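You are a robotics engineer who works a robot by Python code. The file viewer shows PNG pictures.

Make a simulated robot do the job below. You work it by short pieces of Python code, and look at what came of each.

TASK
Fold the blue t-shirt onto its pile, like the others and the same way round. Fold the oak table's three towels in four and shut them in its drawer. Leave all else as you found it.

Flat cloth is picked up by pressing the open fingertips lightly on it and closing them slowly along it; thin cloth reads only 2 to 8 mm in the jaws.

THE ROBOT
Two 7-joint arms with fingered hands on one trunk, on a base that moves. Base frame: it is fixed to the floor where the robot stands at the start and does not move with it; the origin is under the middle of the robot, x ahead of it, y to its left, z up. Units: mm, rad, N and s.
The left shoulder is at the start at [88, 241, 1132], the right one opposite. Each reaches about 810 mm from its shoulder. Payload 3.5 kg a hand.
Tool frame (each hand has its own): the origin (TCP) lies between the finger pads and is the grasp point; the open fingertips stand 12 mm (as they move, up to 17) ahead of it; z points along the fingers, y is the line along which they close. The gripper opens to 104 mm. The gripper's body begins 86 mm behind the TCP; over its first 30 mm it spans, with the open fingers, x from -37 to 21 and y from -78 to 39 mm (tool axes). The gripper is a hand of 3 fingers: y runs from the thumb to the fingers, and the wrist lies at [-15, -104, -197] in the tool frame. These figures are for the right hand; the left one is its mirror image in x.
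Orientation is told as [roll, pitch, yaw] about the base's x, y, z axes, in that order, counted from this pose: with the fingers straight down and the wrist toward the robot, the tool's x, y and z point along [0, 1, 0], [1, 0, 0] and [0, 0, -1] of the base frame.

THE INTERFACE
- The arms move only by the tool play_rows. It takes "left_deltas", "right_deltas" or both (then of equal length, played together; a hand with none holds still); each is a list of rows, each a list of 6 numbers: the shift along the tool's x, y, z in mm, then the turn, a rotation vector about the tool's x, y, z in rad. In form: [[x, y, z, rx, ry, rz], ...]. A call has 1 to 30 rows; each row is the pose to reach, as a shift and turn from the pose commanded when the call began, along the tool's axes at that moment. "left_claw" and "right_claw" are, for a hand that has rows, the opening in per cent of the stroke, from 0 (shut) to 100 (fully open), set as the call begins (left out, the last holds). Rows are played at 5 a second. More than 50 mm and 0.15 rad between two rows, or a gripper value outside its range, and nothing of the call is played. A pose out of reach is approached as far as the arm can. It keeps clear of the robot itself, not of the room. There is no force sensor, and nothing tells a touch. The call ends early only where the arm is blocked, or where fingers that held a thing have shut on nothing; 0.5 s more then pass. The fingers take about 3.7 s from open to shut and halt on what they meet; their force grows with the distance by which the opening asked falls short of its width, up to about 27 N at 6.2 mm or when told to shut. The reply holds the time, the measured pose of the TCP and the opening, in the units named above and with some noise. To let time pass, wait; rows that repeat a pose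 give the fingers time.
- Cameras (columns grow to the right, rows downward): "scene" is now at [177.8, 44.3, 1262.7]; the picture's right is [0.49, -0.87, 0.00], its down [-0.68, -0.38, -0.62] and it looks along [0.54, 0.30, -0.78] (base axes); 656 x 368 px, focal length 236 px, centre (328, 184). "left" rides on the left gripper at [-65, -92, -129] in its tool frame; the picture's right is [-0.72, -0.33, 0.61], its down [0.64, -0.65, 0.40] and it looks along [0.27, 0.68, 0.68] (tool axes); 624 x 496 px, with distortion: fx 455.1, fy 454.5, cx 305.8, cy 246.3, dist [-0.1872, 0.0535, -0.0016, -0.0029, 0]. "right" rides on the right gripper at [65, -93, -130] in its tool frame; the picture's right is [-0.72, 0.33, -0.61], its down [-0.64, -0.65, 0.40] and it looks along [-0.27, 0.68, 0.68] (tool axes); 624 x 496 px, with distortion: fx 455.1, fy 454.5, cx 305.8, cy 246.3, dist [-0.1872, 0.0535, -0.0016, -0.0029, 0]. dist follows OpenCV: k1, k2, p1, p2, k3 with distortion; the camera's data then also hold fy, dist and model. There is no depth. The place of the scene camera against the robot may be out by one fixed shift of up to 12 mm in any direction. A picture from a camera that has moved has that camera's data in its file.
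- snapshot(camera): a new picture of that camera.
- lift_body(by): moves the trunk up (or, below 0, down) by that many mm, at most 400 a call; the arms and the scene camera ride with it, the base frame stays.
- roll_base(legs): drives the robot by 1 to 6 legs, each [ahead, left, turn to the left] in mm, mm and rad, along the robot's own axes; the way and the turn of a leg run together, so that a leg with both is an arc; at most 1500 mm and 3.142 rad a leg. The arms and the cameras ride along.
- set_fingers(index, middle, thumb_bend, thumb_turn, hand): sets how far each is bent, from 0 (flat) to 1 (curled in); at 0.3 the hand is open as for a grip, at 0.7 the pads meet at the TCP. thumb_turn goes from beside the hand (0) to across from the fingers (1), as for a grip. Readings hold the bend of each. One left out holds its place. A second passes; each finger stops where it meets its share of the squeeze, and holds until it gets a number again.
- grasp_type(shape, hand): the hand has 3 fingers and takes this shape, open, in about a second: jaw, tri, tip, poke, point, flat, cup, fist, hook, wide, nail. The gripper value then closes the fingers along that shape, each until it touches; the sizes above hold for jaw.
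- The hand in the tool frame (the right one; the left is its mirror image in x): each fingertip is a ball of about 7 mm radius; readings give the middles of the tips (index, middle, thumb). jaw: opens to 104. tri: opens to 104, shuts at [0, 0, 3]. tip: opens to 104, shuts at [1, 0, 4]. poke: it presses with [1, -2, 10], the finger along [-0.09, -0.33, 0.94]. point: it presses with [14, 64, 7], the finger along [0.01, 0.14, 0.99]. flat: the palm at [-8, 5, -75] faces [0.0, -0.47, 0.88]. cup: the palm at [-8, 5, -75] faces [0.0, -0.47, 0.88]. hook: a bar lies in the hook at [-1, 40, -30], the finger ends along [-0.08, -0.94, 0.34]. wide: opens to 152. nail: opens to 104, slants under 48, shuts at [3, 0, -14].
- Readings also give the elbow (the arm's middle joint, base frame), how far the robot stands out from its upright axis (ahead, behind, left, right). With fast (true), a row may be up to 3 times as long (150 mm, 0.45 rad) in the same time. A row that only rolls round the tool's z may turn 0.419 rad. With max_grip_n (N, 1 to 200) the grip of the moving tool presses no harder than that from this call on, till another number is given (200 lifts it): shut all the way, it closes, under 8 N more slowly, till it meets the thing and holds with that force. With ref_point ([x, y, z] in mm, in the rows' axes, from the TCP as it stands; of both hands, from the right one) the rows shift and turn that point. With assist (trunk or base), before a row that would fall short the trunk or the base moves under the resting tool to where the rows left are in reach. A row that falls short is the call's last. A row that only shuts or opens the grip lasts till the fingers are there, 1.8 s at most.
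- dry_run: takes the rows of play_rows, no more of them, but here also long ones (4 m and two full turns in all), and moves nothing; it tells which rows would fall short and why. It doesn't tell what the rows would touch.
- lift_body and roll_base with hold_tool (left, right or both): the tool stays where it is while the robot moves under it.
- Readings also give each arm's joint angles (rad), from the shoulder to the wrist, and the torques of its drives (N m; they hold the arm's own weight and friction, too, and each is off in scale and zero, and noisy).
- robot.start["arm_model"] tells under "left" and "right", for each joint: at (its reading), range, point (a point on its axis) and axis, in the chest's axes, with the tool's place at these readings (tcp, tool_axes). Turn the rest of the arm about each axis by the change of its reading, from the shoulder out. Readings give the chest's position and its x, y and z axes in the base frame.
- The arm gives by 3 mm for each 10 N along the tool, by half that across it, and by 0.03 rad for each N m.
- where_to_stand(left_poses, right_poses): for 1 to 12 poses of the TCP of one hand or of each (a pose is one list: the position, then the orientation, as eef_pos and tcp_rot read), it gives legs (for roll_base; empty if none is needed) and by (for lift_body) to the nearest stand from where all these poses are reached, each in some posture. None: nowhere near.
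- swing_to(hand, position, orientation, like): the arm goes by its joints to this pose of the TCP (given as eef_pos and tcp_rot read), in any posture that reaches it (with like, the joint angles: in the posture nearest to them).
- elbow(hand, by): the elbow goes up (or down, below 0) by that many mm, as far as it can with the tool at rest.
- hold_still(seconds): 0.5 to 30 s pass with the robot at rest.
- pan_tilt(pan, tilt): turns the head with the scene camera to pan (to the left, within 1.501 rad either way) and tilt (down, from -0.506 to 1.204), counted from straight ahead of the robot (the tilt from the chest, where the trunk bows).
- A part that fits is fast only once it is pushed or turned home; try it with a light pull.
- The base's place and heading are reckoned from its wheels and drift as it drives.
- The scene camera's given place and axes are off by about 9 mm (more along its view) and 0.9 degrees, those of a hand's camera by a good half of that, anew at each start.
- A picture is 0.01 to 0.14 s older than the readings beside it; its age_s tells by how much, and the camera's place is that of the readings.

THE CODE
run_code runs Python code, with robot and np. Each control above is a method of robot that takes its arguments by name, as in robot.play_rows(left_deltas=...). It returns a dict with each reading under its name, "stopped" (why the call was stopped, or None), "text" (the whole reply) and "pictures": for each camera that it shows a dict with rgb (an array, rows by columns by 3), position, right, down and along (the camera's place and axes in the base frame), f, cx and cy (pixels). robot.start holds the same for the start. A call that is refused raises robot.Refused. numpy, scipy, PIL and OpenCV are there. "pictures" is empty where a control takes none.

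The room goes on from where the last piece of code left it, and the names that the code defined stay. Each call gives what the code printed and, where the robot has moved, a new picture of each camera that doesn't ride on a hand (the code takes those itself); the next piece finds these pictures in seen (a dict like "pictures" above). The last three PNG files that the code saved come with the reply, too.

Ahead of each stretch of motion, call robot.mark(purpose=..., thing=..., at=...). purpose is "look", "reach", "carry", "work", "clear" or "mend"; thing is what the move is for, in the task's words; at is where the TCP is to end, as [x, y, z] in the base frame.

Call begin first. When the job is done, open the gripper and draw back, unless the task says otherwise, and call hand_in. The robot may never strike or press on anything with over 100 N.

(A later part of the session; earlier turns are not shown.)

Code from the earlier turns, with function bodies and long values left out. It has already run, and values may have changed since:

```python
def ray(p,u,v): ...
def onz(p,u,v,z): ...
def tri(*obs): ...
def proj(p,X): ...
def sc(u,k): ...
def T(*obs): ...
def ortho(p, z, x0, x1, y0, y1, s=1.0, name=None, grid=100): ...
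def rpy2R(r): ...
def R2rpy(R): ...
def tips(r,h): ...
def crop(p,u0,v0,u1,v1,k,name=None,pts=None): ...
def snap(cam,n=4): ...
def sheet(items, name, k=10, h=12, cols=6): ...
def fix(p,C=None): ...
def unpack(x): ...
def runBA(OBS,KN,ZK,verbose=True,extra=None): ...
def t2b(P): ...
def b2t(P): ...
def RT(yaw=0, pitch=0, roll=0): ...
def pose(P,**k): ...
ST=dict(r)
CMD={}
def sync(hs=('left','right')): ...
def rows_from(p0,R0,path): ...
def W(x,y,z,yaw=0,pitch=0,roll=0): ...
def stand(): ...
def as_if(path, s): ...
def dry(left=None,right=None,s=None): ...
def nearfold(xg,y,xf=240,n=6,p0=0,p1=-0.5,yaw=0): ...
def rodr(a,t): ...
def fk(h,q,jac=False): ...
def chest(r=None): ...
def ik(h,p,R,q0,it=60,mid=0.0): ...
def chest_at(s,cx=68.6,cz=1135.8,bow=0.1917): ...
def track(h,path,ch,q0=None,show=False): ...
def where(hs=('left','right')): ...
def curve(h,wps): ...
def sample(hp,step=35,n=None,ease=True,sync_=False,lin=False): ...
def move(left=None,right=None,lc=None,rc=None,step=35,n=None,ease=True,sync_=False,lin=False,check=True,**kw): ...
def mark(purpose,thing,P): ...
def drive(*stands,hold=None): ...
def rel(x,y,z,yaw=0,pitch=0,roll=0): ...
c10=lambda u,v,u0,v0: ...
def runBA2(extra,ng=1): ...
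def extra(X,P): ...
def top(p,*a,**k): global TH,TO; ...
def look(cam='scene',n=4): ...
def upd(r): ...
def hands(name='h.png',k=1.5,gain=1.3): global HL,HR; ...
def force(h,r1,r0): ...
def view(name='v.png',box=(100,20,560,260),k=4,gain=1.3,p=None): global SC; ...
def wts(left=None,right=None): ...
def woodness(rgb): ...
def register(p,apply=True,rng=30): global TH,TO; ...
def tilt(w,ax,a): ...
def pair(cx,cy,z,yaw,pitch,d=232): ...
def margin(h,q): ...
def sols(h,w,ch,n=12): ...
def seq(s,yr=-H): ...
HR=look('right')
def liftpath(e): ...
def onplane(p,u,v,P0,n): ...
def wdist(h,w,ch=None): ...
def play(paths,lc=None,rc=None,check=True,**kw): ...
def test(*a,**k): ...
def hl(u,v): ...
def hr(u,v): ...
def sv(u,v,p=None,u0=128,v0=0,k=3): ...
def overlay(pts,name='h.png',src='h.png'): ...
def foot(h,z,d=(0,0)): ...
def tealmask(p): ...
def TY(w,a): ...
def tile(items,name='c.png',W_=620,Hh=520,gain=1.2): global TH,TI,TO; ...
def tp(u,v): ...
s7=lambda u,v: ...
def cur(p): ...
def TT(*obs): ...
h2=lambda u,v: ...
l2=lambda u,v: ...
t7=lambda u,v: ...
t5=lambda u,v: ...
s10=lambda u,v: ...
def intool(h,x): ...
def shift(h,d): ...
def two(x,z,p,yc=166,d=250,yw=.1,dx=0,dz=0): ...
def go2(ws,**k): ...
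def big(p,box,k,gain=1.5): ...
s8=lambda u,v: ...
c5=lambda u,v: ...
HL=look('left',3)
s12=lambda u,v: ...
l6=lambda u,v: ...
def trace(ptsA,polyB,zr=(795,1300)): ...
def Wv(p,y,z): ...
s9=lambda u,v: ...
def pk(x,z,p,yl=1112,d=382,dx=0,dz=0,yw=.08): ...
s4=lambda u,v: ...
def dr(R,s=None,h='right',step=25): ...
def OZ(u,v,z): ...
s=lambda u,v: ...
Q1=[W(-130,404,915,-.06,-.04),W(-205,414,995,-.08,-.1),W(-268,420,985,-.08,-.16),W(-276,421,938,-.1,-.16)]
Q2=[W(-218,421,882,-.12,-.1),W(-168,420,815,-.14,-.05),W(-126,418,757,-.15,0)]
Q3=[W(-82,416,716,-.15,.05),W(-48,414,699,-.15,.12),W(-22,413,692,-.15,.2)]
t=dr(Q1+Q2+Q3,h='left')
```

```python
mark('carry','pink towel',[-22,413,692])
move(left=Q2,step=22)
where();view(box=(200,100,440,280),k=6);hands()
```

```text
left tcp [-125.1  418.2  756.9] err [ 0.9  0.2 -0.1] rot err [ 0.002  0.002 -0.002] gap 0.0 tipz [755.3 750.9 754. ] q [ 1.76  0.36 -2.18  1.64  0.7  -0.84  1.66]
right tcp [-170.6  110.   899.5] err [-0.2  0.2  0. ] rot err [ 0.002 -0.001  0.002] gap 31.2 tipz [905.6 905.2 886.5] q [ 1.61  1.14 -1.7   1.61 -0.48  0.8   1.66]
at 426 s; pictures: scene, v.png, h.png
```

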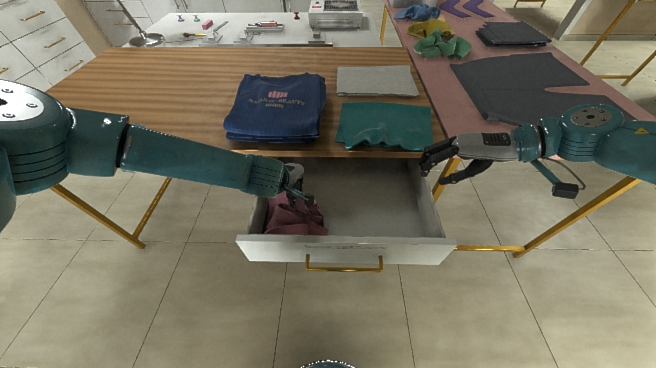

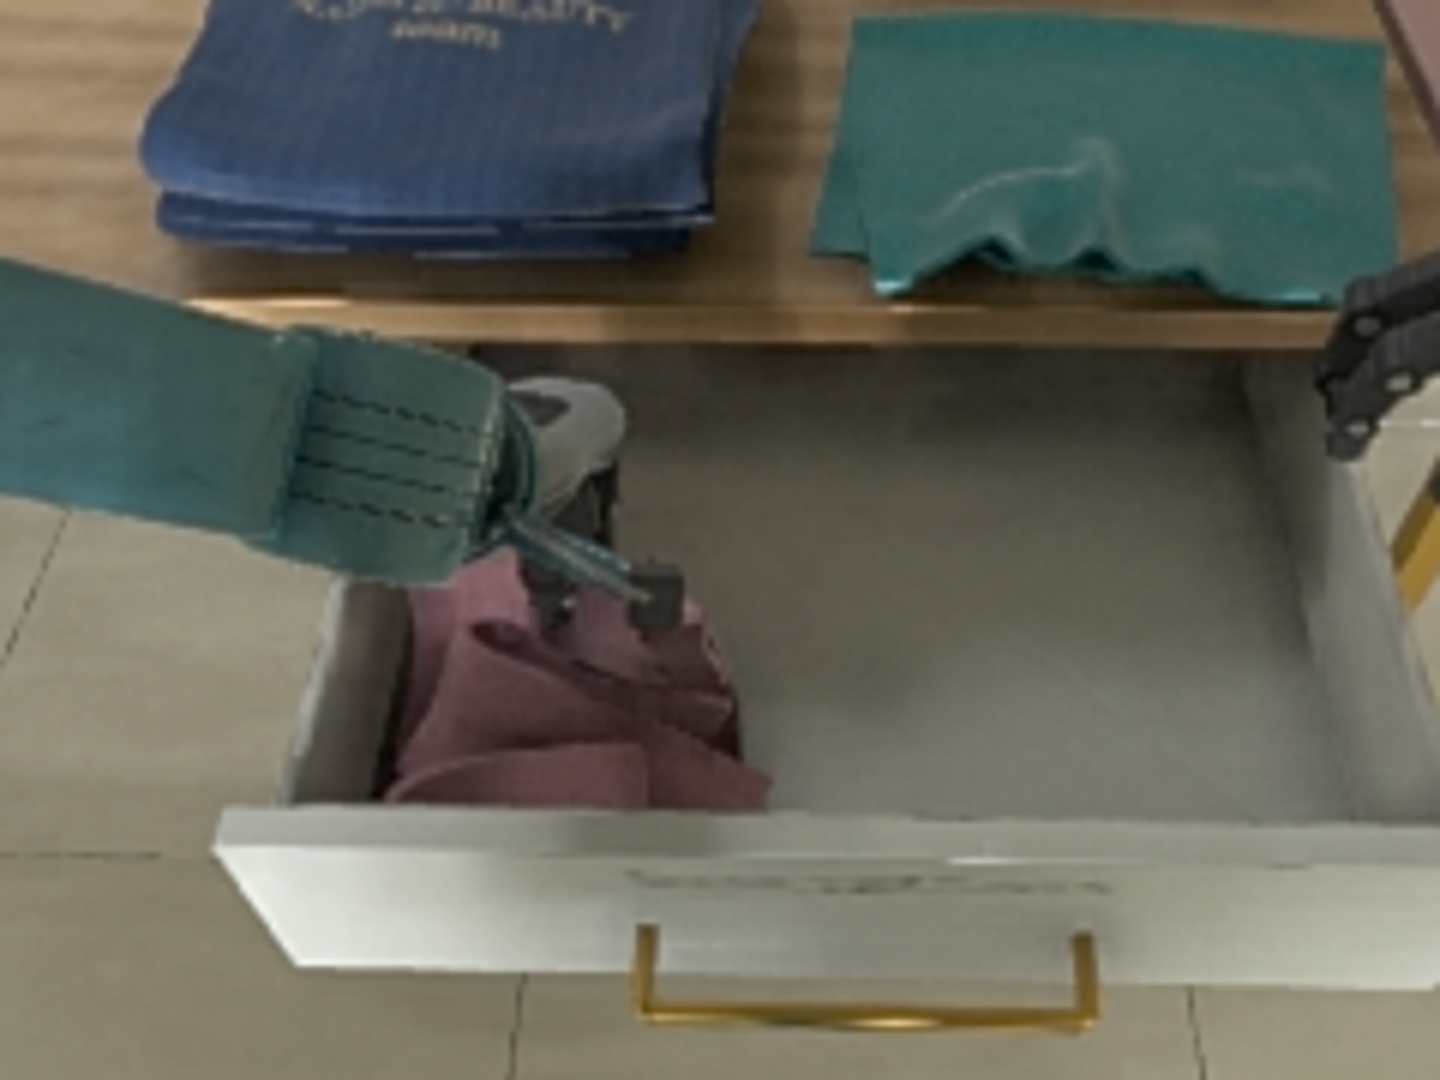

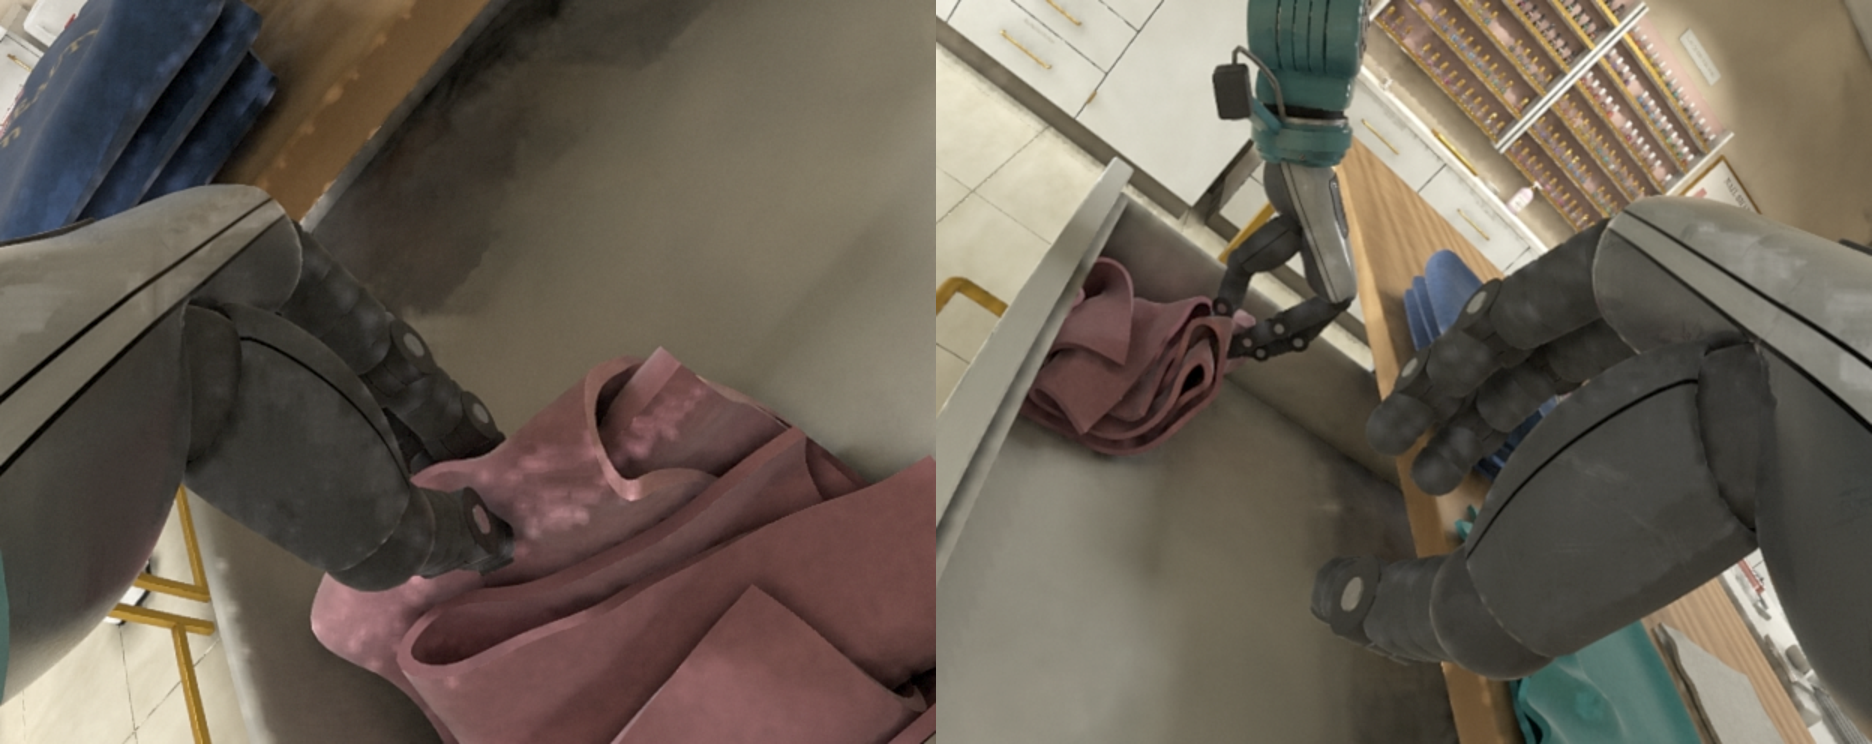

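```python
U1=[W(-122,405,850,-.3,0),W(-120,350,915,-.7,0),W(-115,260,925,-1.1,0),W(-112,185,905,-1.4,0)]
U2=[W(-114,195,875,-1.4,0),W(-120,245,848,-1.4,.03),W(-127,300,822,-1.4,.06)]
U3=[W(-134,355,782,-1.4,.06),W(-140,410,732,-1.4,.04),W(-145,452,694,-1.4,0)]
print(dr(U1+U2+U3,h='left'));print([int(wdist('left',w)) for w in U1+U2+U3])
print(dr([W(-150,-30,925,1.35,.45)]))
big(HL,(150,0,480,220),4,gain=3.5).save('b.png')
```

```text
every row is in reach
[416, 440, 503, 565, 561, 535, 512, 503, 509, 518]
every row is in reach
at 426 s; pictures: scene, b.png
```

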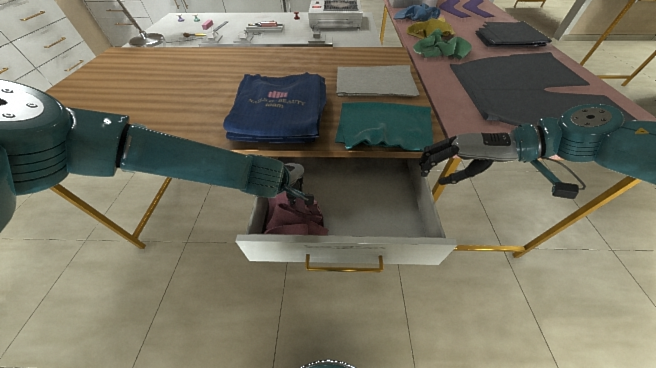

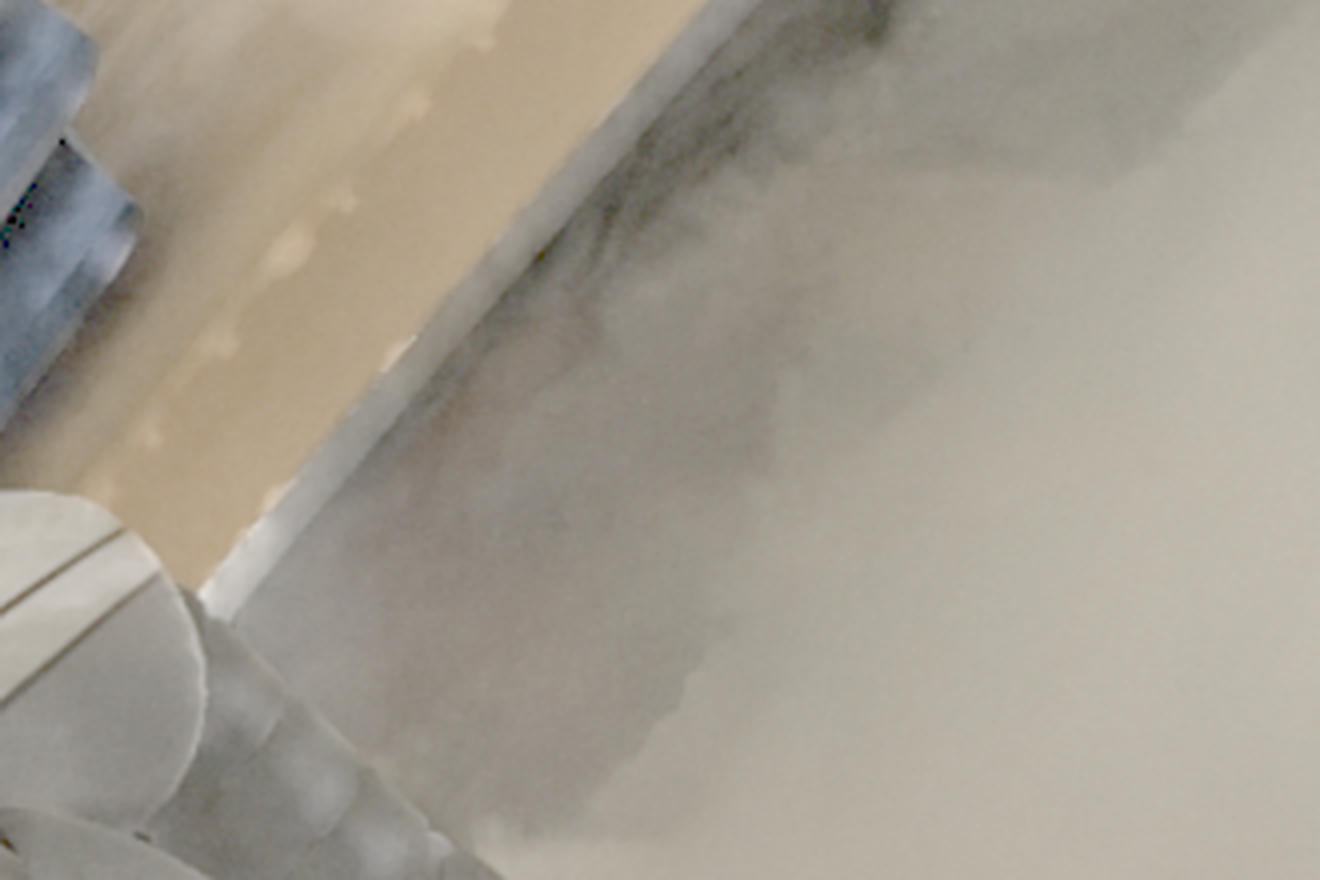

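```python
mark('mend','pink towel',[-112,185,905])
U1=[W(-122,413,860,-.17,0),W(-120,380,928,-.45,0),W(-115,280,930,-1.0,0),W(-112,185,908,-1.4,0)]
move(left=U1,right=[W(-150,-30,925,1.35,.45)],step=24)
where();view(box=(230,100,470,280),k=6);hands()
```

```text
left tcp [-111.6  185.3  907.8] err [ 0.4  0.3 -0.2] rot err [-0.     0.002  0.003] gap 0.0 tipz [904.4 902.7 904. ] q [ 1.71 -0.2  -1.59  0.69  1.93 -0.98 -0.66]
right tcp [-149.6  -30.1  925.5] err [ 0.4 -0.1  0.5] rot err [-0.002  0.001 -0.001] gap 31.2 tipz [931.6 931.2 912.5] q [ 1.62  1.15 -1.62  1.11 -0.41  1.31  1.48]
at 433 s; pictures: scene, v.png, h.png
```

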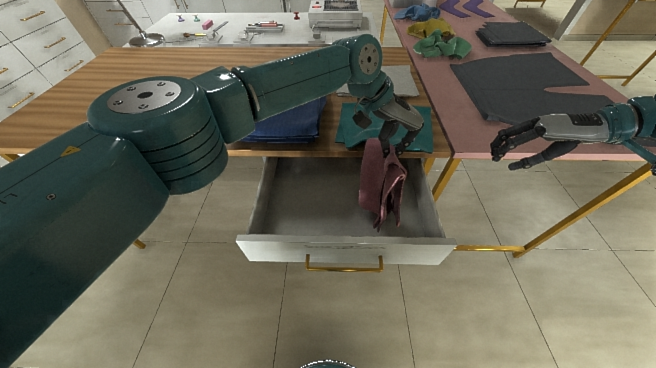

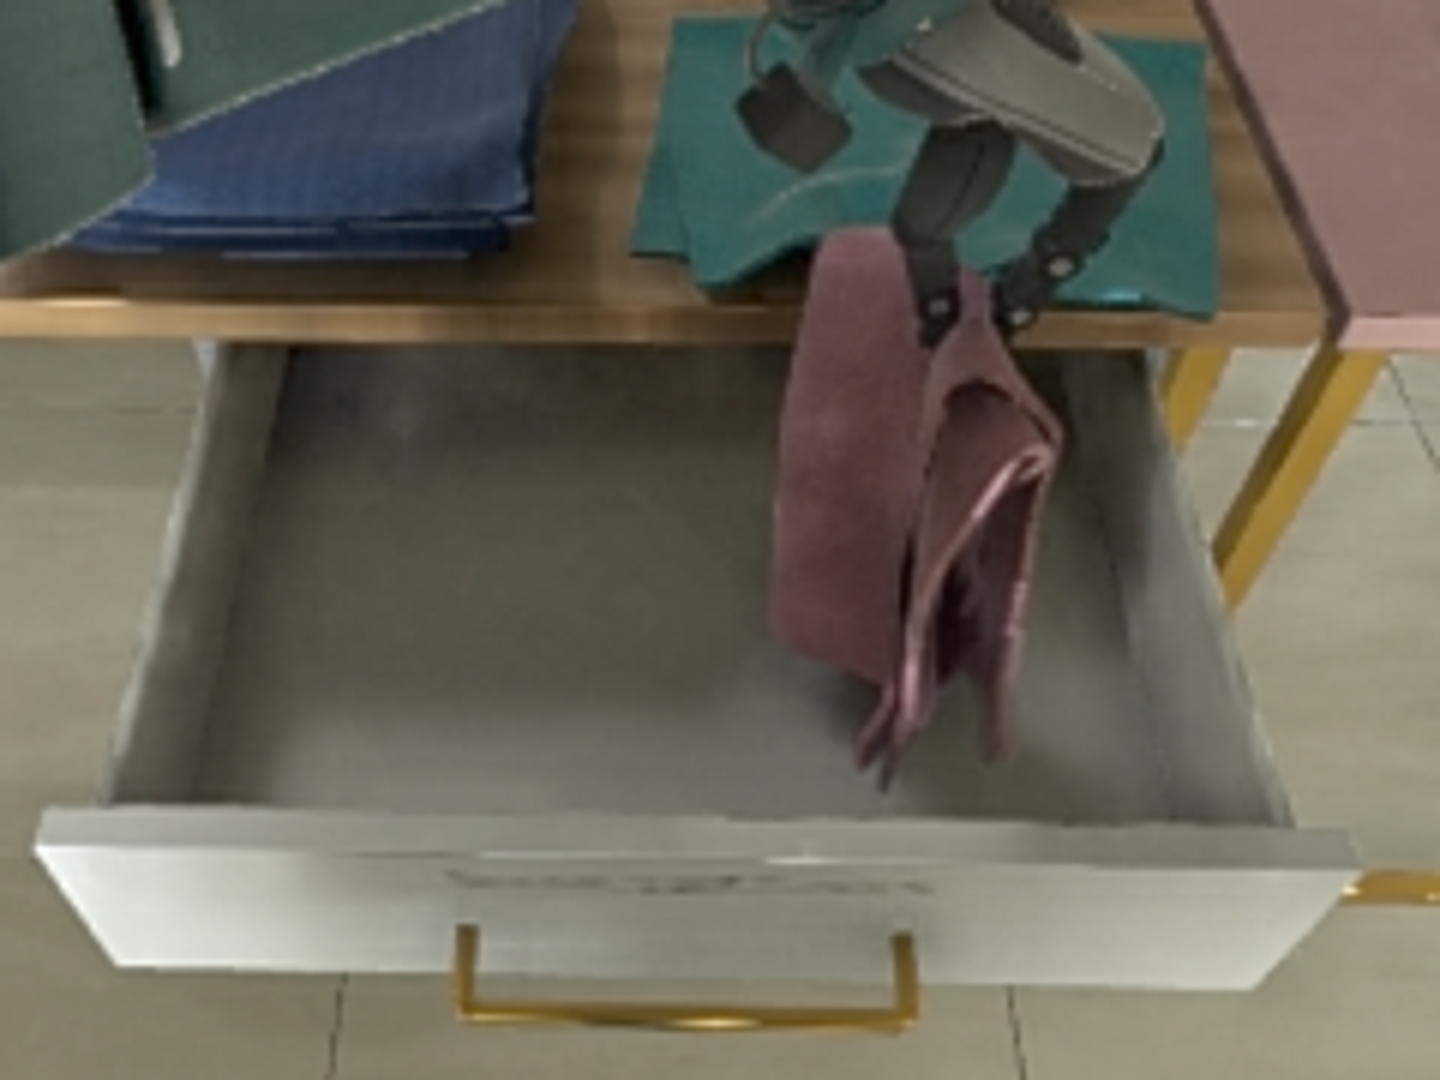

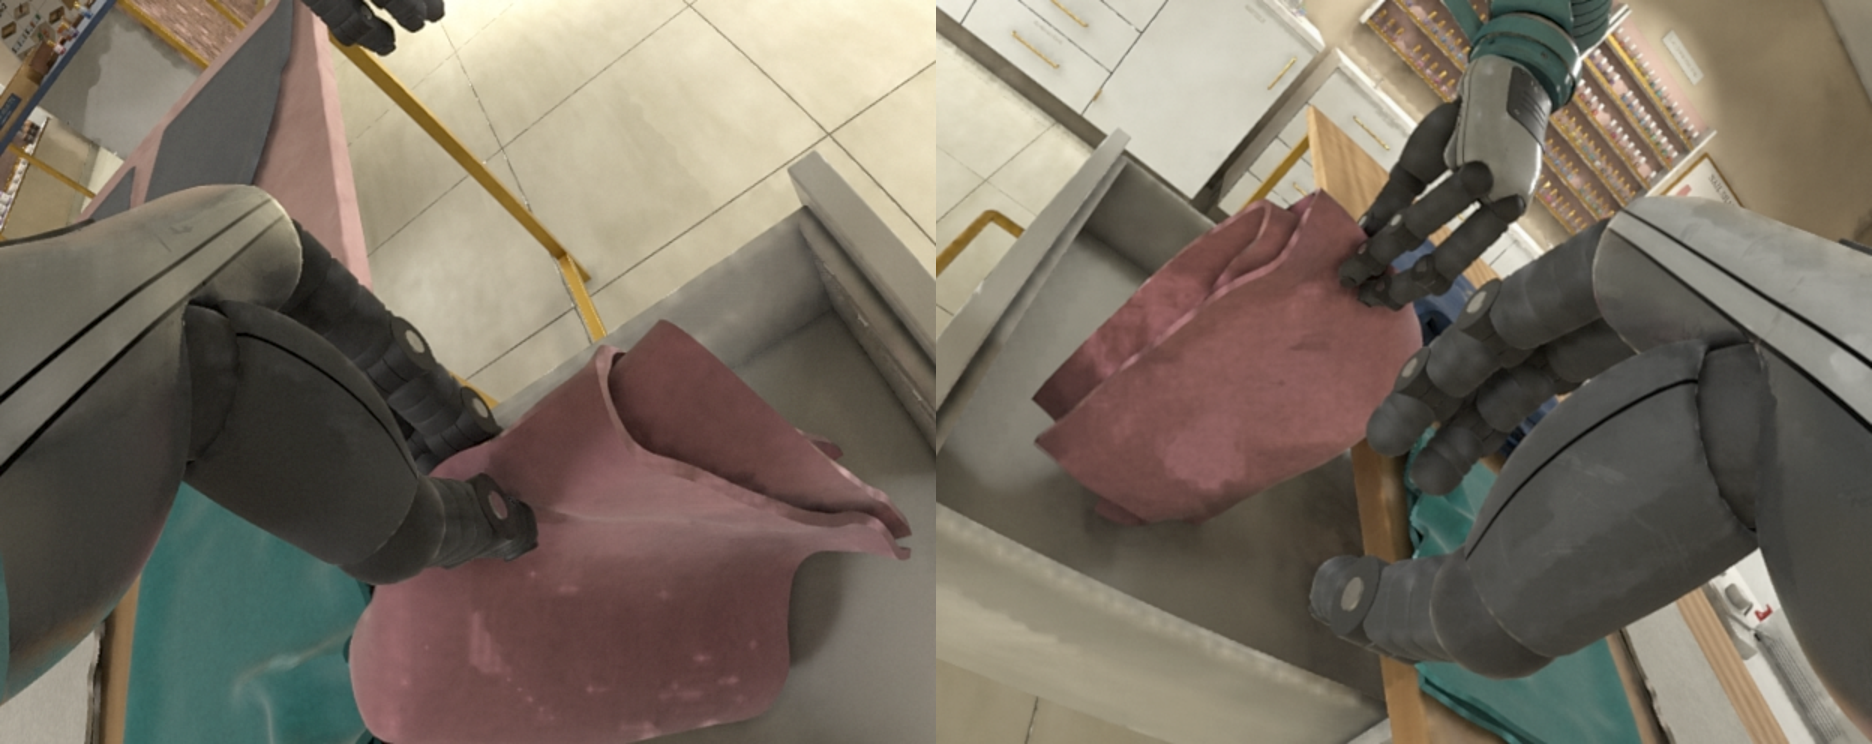

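```python
s=lambda u,v:sv(u,v,None,230,100,6)
print('A',TT(s(862,768),hl(908,555)))
print('B',TT(s(883,792),hl(910,530)),TT(s(883,792),hr(1033,399)))
print('D',TT(s(990,760),hr(1035,440)))
print('near far-bottom',TT(s(775,640),hl(770,715)))
print('top inner',TT(s(1042,455),hl(662,321)), TT(s(1042,455),hr(1268,200)))
print('top outer',TT(s(1060,440),hr(1318,190)))
print(intool('left',tips(ST,'left')) if False else [np.round(CMD['left'][1].T@(np.array(t)-CMD['left'][0]),1) for t in tips(ST,'left')])
big(HR,(50,110,340,370),4).save('b.png')
```

```text
A (array([-197.5,  215. ,  721.9]), [0.3, 0.3])
B (array([-203.8,  204.5,  712.4]), [0.3, 0.3]) (array([-200.9,  204.3,  708.8]), [0.9, 0.9])
D (array([-191.6,  158.9,  721.6]), [0.7, 0.7])
near far-bottom (array([-107.6,  246.5,  686.1]), [2.5, 2.5])
top inner (array([-173.1,  174.5,  901.3]), [0.8, 0.8]) (array([-175.8,  177. ,  906.9]), [2.2, 2.2])
top outer (array([-169.1,  172.4,  921.4]), [11.7, 11.7])
[array([-5.5,  0. ,  3.6]), array([10.7,  1.2,  5.3]), array([  0.4, -18.1,   4. ])]
at 433 s; pictures: b.png
```

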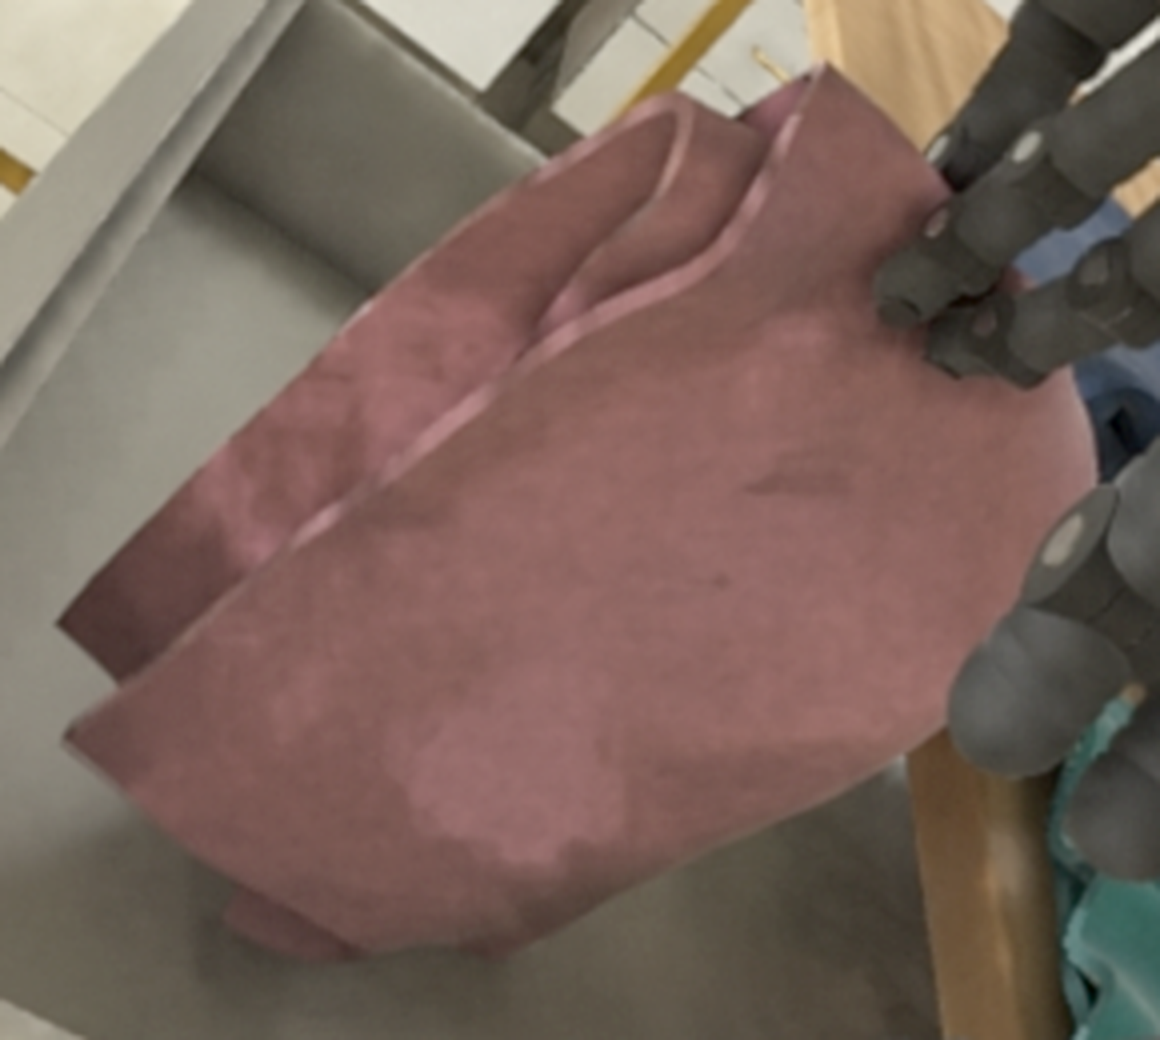

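```python
mark('carry','pink towel',[-122,452,694])
U2=[W(-112,205,886,-1.38,0),W(-113,250,860,-1.36,.03),W(-116,305,830,-1.34,.05)]
move(left=U2,step=22)
where();view(box=(230,100,470,280),k=6);hands()
```

```text
left tcp [-115.3  305.1  829.9] err [ 0.7  0.1 -0.1] rot err [ 0.001 -0.002 -0.   ] gap 0.0 tipz [826.5 824.2 825.2] q [ 1.58  0.25 -1.65  1.17  1.83 -0.78 -0.61]
right tcp [-149.7  -30.1  925.5] err [ 0.3 -0.1  0.5] rot err [-0.004  0.001 -0.001] gap 31.2 tipz [931.6 931.2 912.5] q [ 1.62  1.15 -1.62  1.11 -0.41  1.31  1.48]
at 436 s; pictures: scene, v.png, h.png
```

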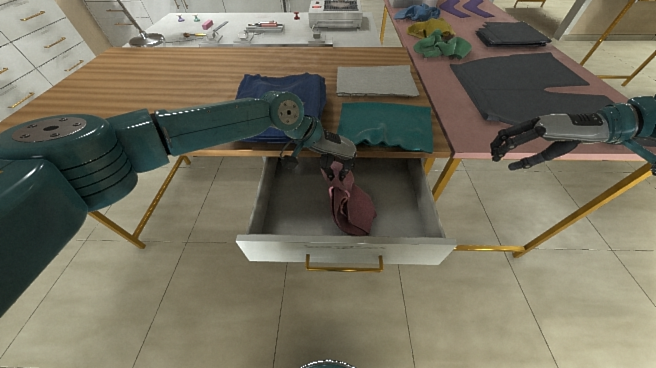

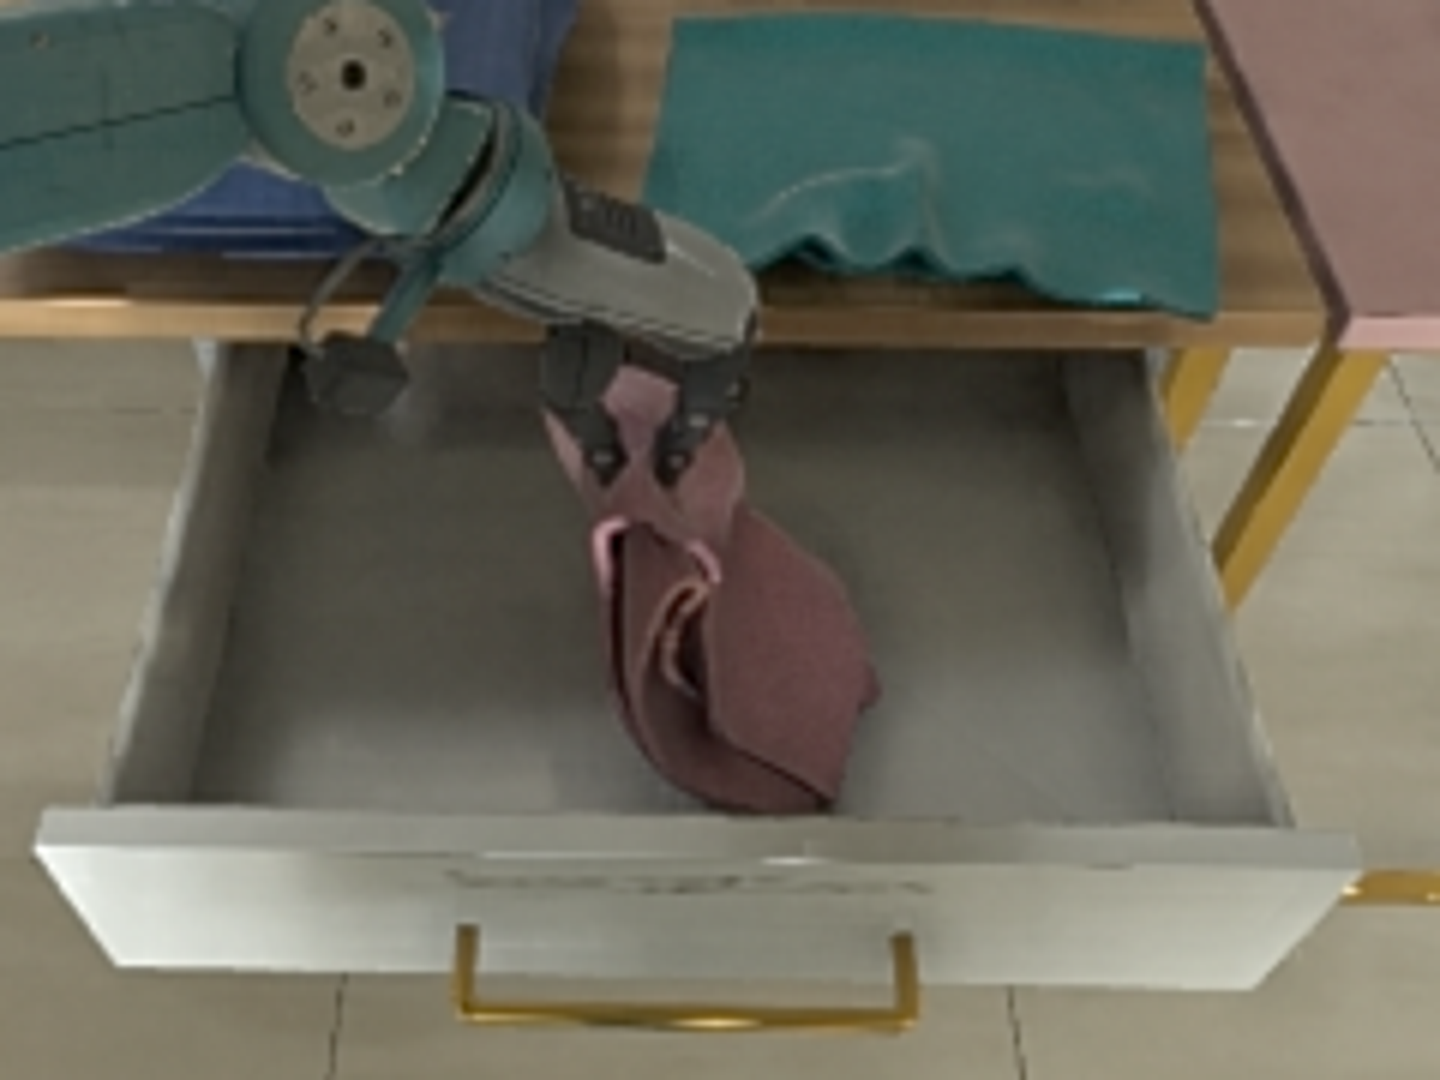

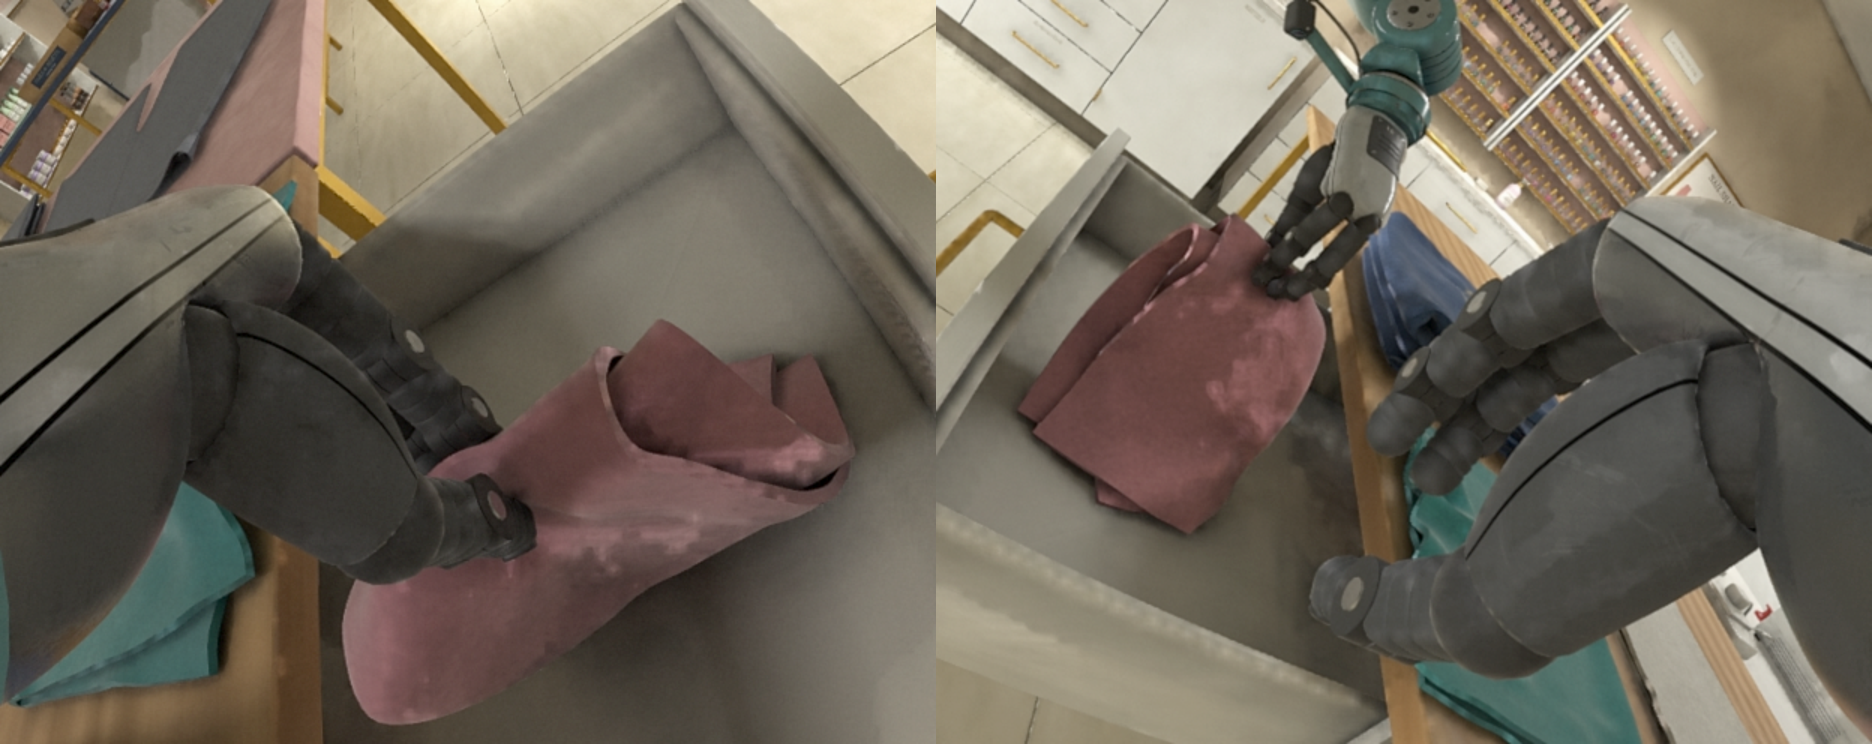

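```python
def HZ(u,v,z,p=None): 
    P,a,b=(hr(u,v) if u>936 else hl(u,v));return b2t(onz(cur(P),a,b,z)).round()
print([HZ(*a) for a in((1018,410,672),(1033,433,680),(1187,532,676),(1097,500,672),(1140,513,672),(1240,470,690))])
big(HR,(40,130,300,380),4).save('b.png');view(box=(310,150,400,250),k=10,gain=2)
```

```text
[array([-201.,  232.,  672.]), array([-186.,  210.,  680.]), array([-62., 201., 676.]), array([-130.,  193.,  672.]), array([-98., 201., 672.]), array([-29., 279., 690.])]
at 436 s; pictures: b.png, v.png
```

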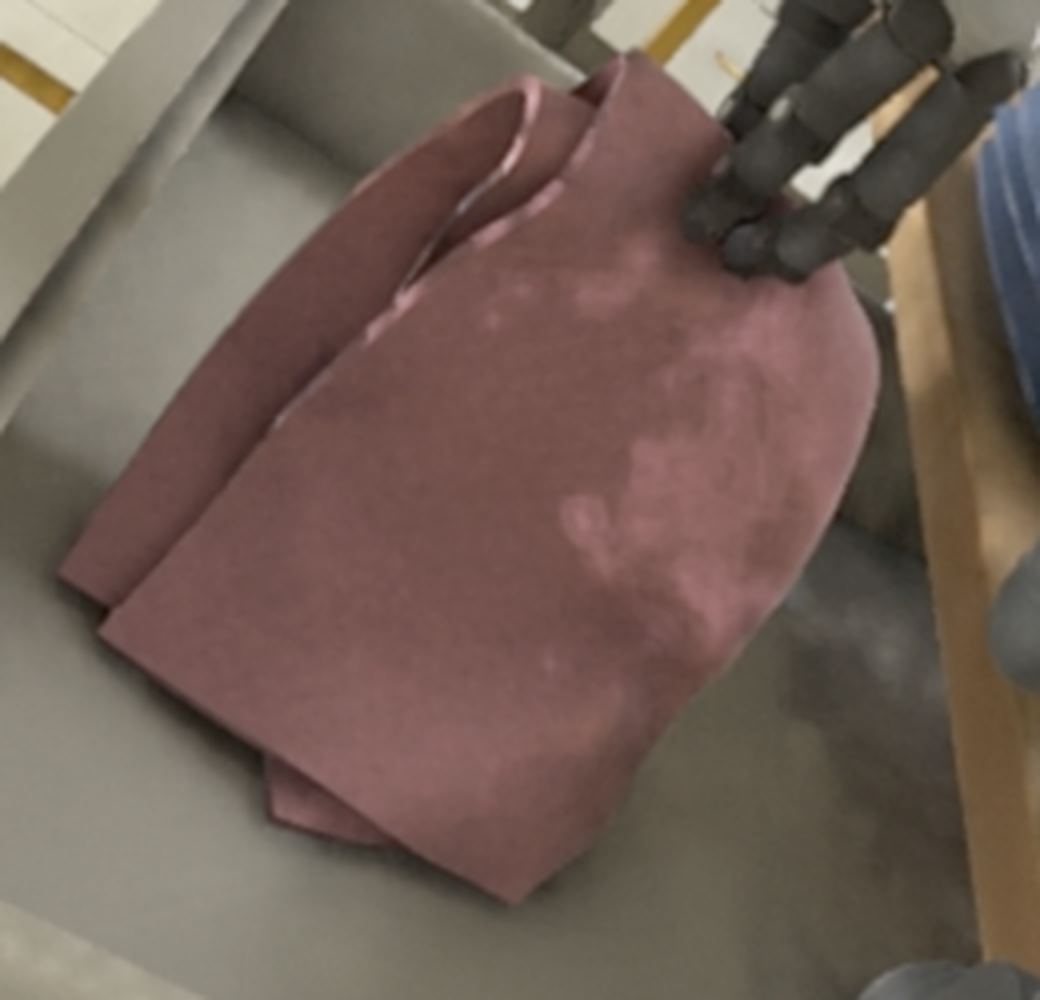

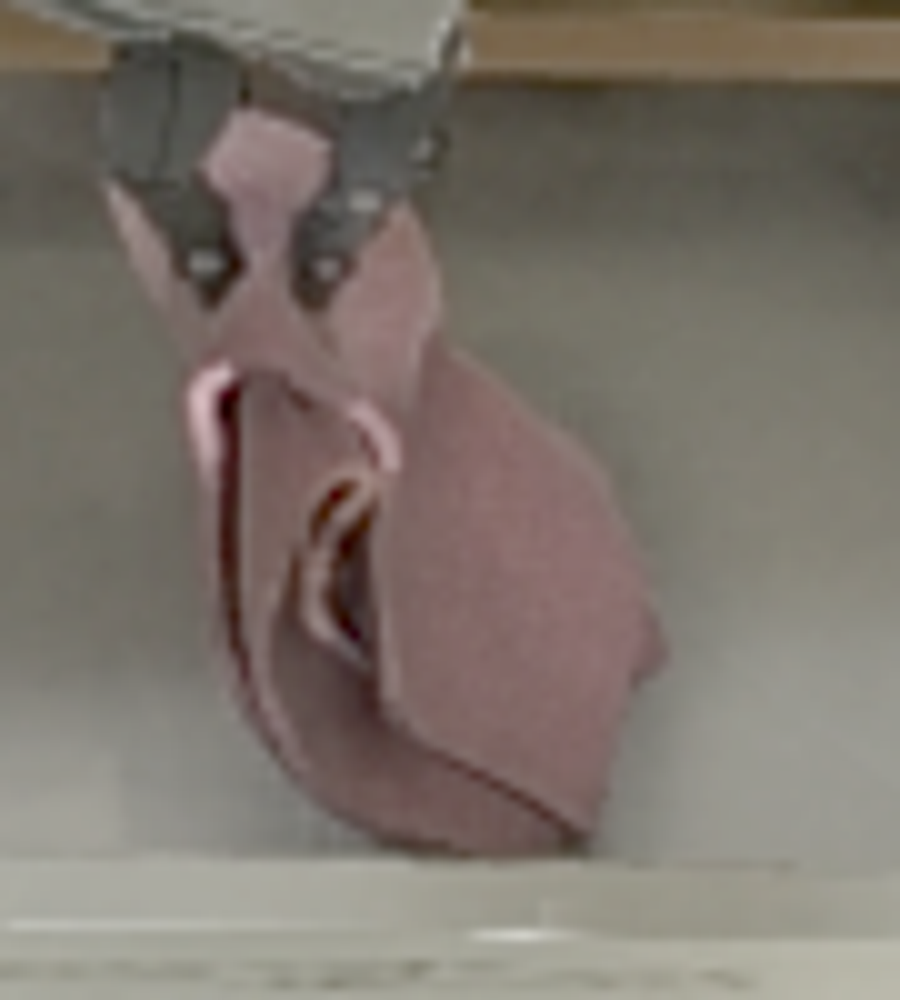

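```python
U3=[W(-120,362,790,-1.34,.05),W(-124,415,738,-1.35,.02),W(-127,454,696,-1.36,-.03)]
move(left=U3,step=22)
where();view(box=(230,100,470,280),k=6);hands()
```

```text
left tcp [-126.   453.5  697.6] err [ 1.  -0.5  1.6] rot err [ 0.     0.005 -0.004] gap 0.0 tipz [694.2 692.  694.3] q [ 1.33  0.47 -1.63  1.06  1.92 -0.76 -1.06]
right tcp [-149.9  -30.3  925.1] err [ 0.1 -0.3  0.1] rot err [-0.004  0.001 -0.001] gap 31.2 tipz [931.2 930.8 912.1] q [ 1.62  1.15 -1.62  1.11 -0.41  1.31  1.48]
at 439 s; pictures: scene, v.png, h.png
```

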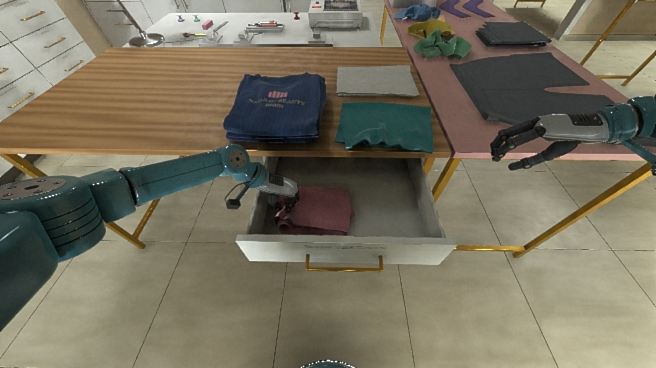

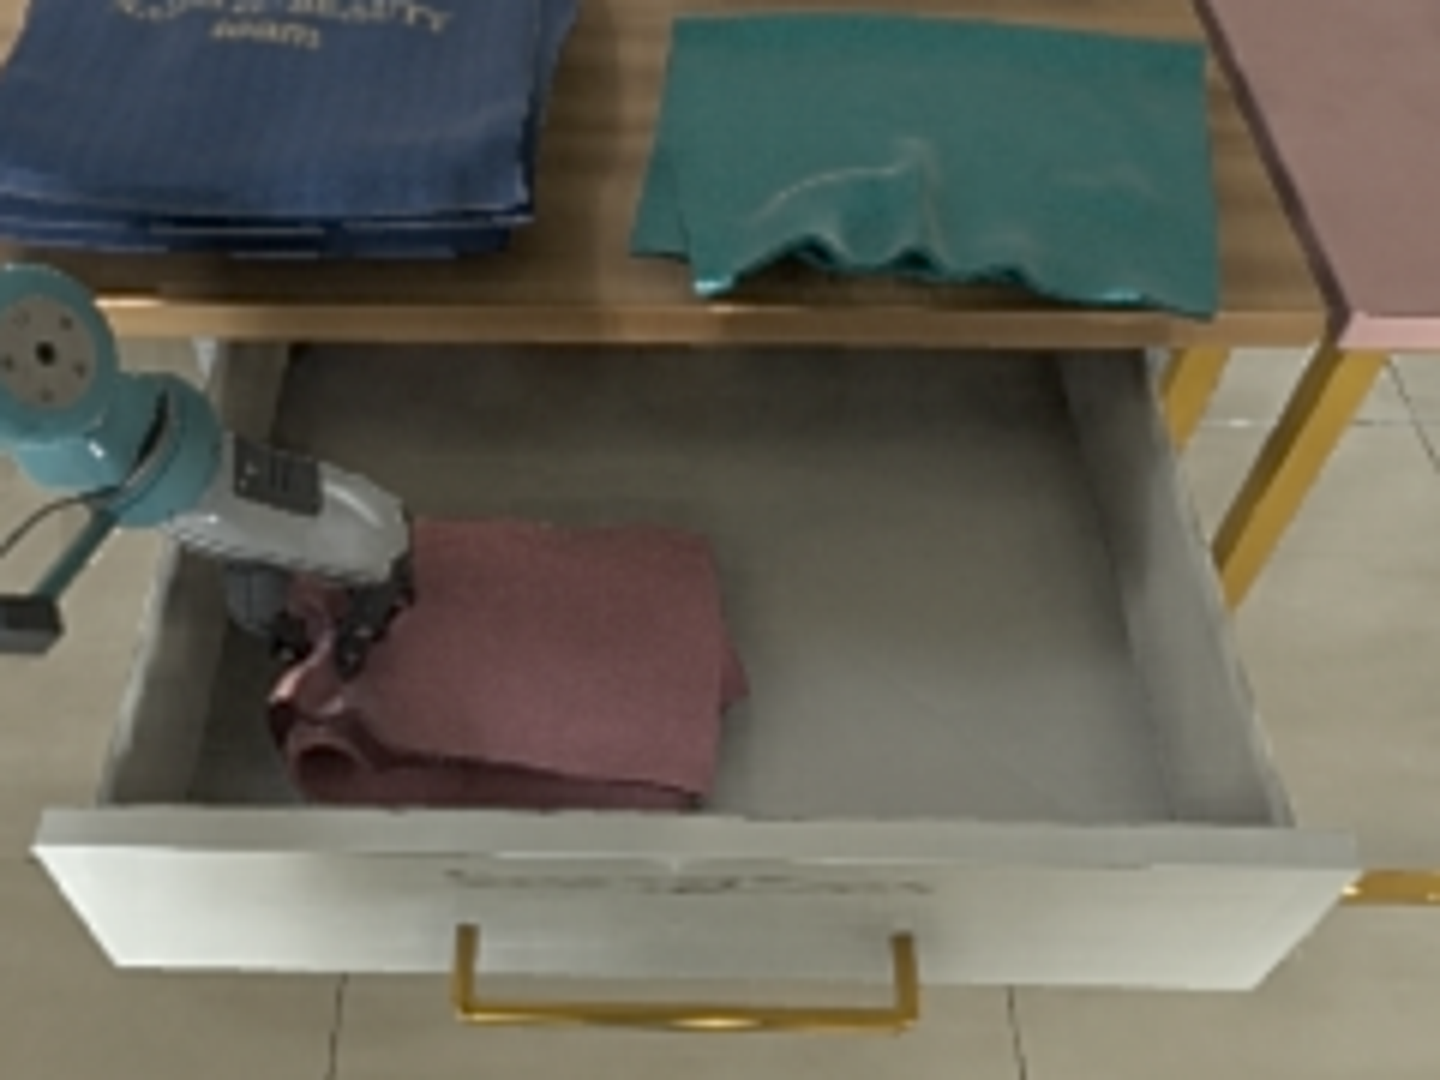

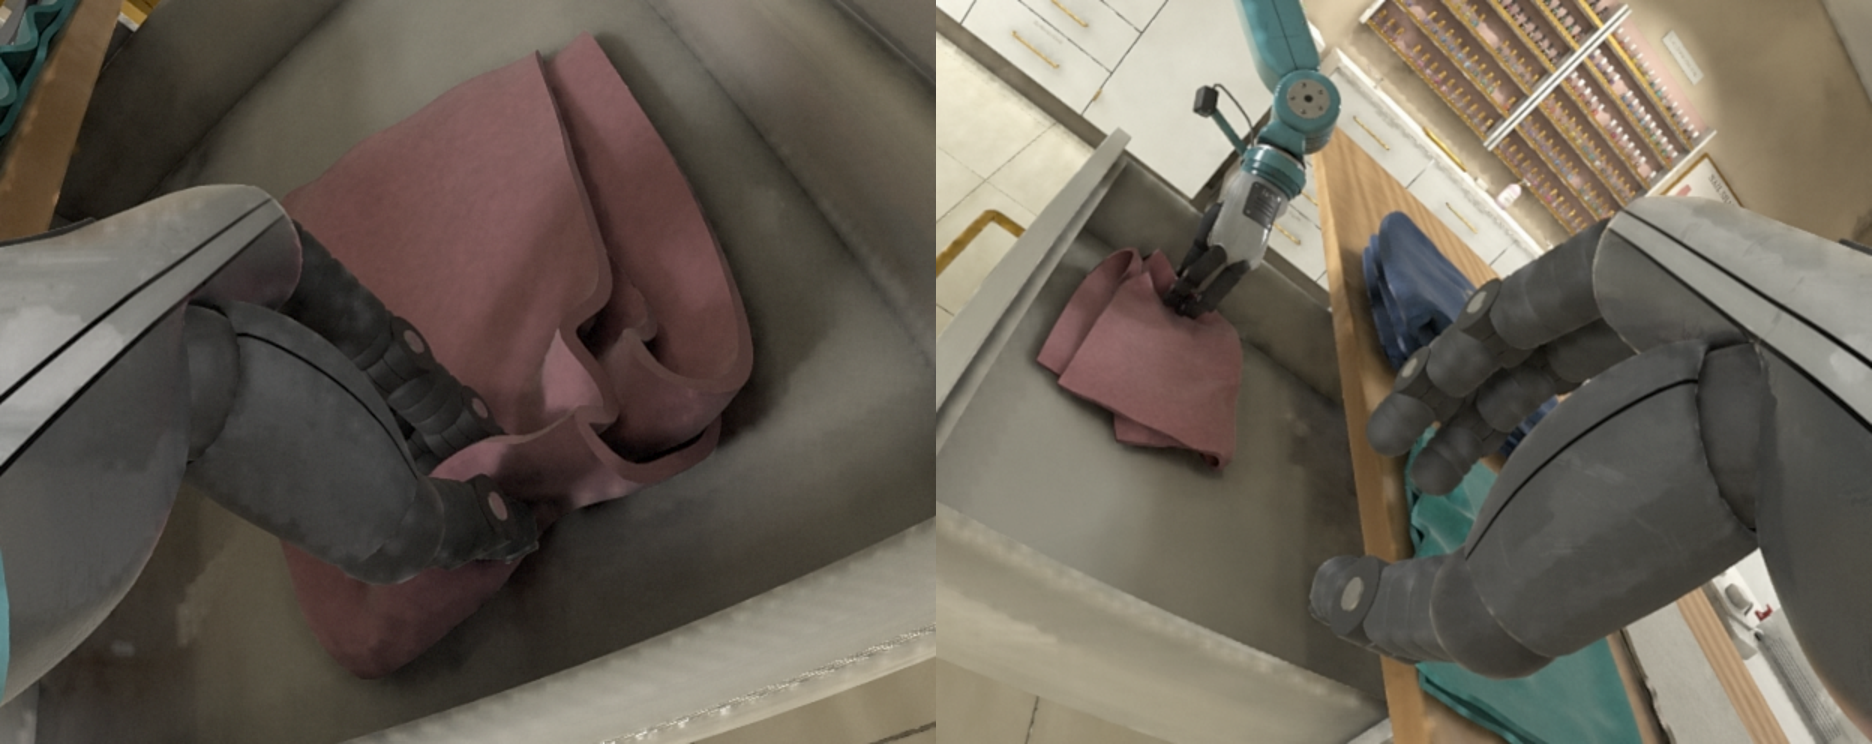

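```python
mark('clear','pink towel',[-130,440,830])
move(left=[W(-127,455,704,-1.36,-.04)],lc=24,n=4)
move(left=[W(-127,458,750,-1.36,-.04),W(-135,440,835,-1.4,0)],step=25)
where();view(box=(230,100,470,280),k=6);hands()
```

```text
left tcp [-135.1  440.6  835.4] err [-0.1  0.6  0.4] rot err [ 0.002  0.002 -0.   ] gap 22.6 tipz [830.7 831.  832.1] q [ 1.57  0.61 -1.61  1.41  1.89 -0.9  -0.8 ]
right tcp [-149.7  -30.1  925. ] err [ 0.3 -0.1  0. ] rot err [-0.002  0.001 -0.001] gap 31.2 tipz [931.1 930.7 912. ] q [ 1.62  1.15 -1.62  1.11 -0.41  1.31  1.48]
at 442 s; pictures: scene, v.png, h.png
```

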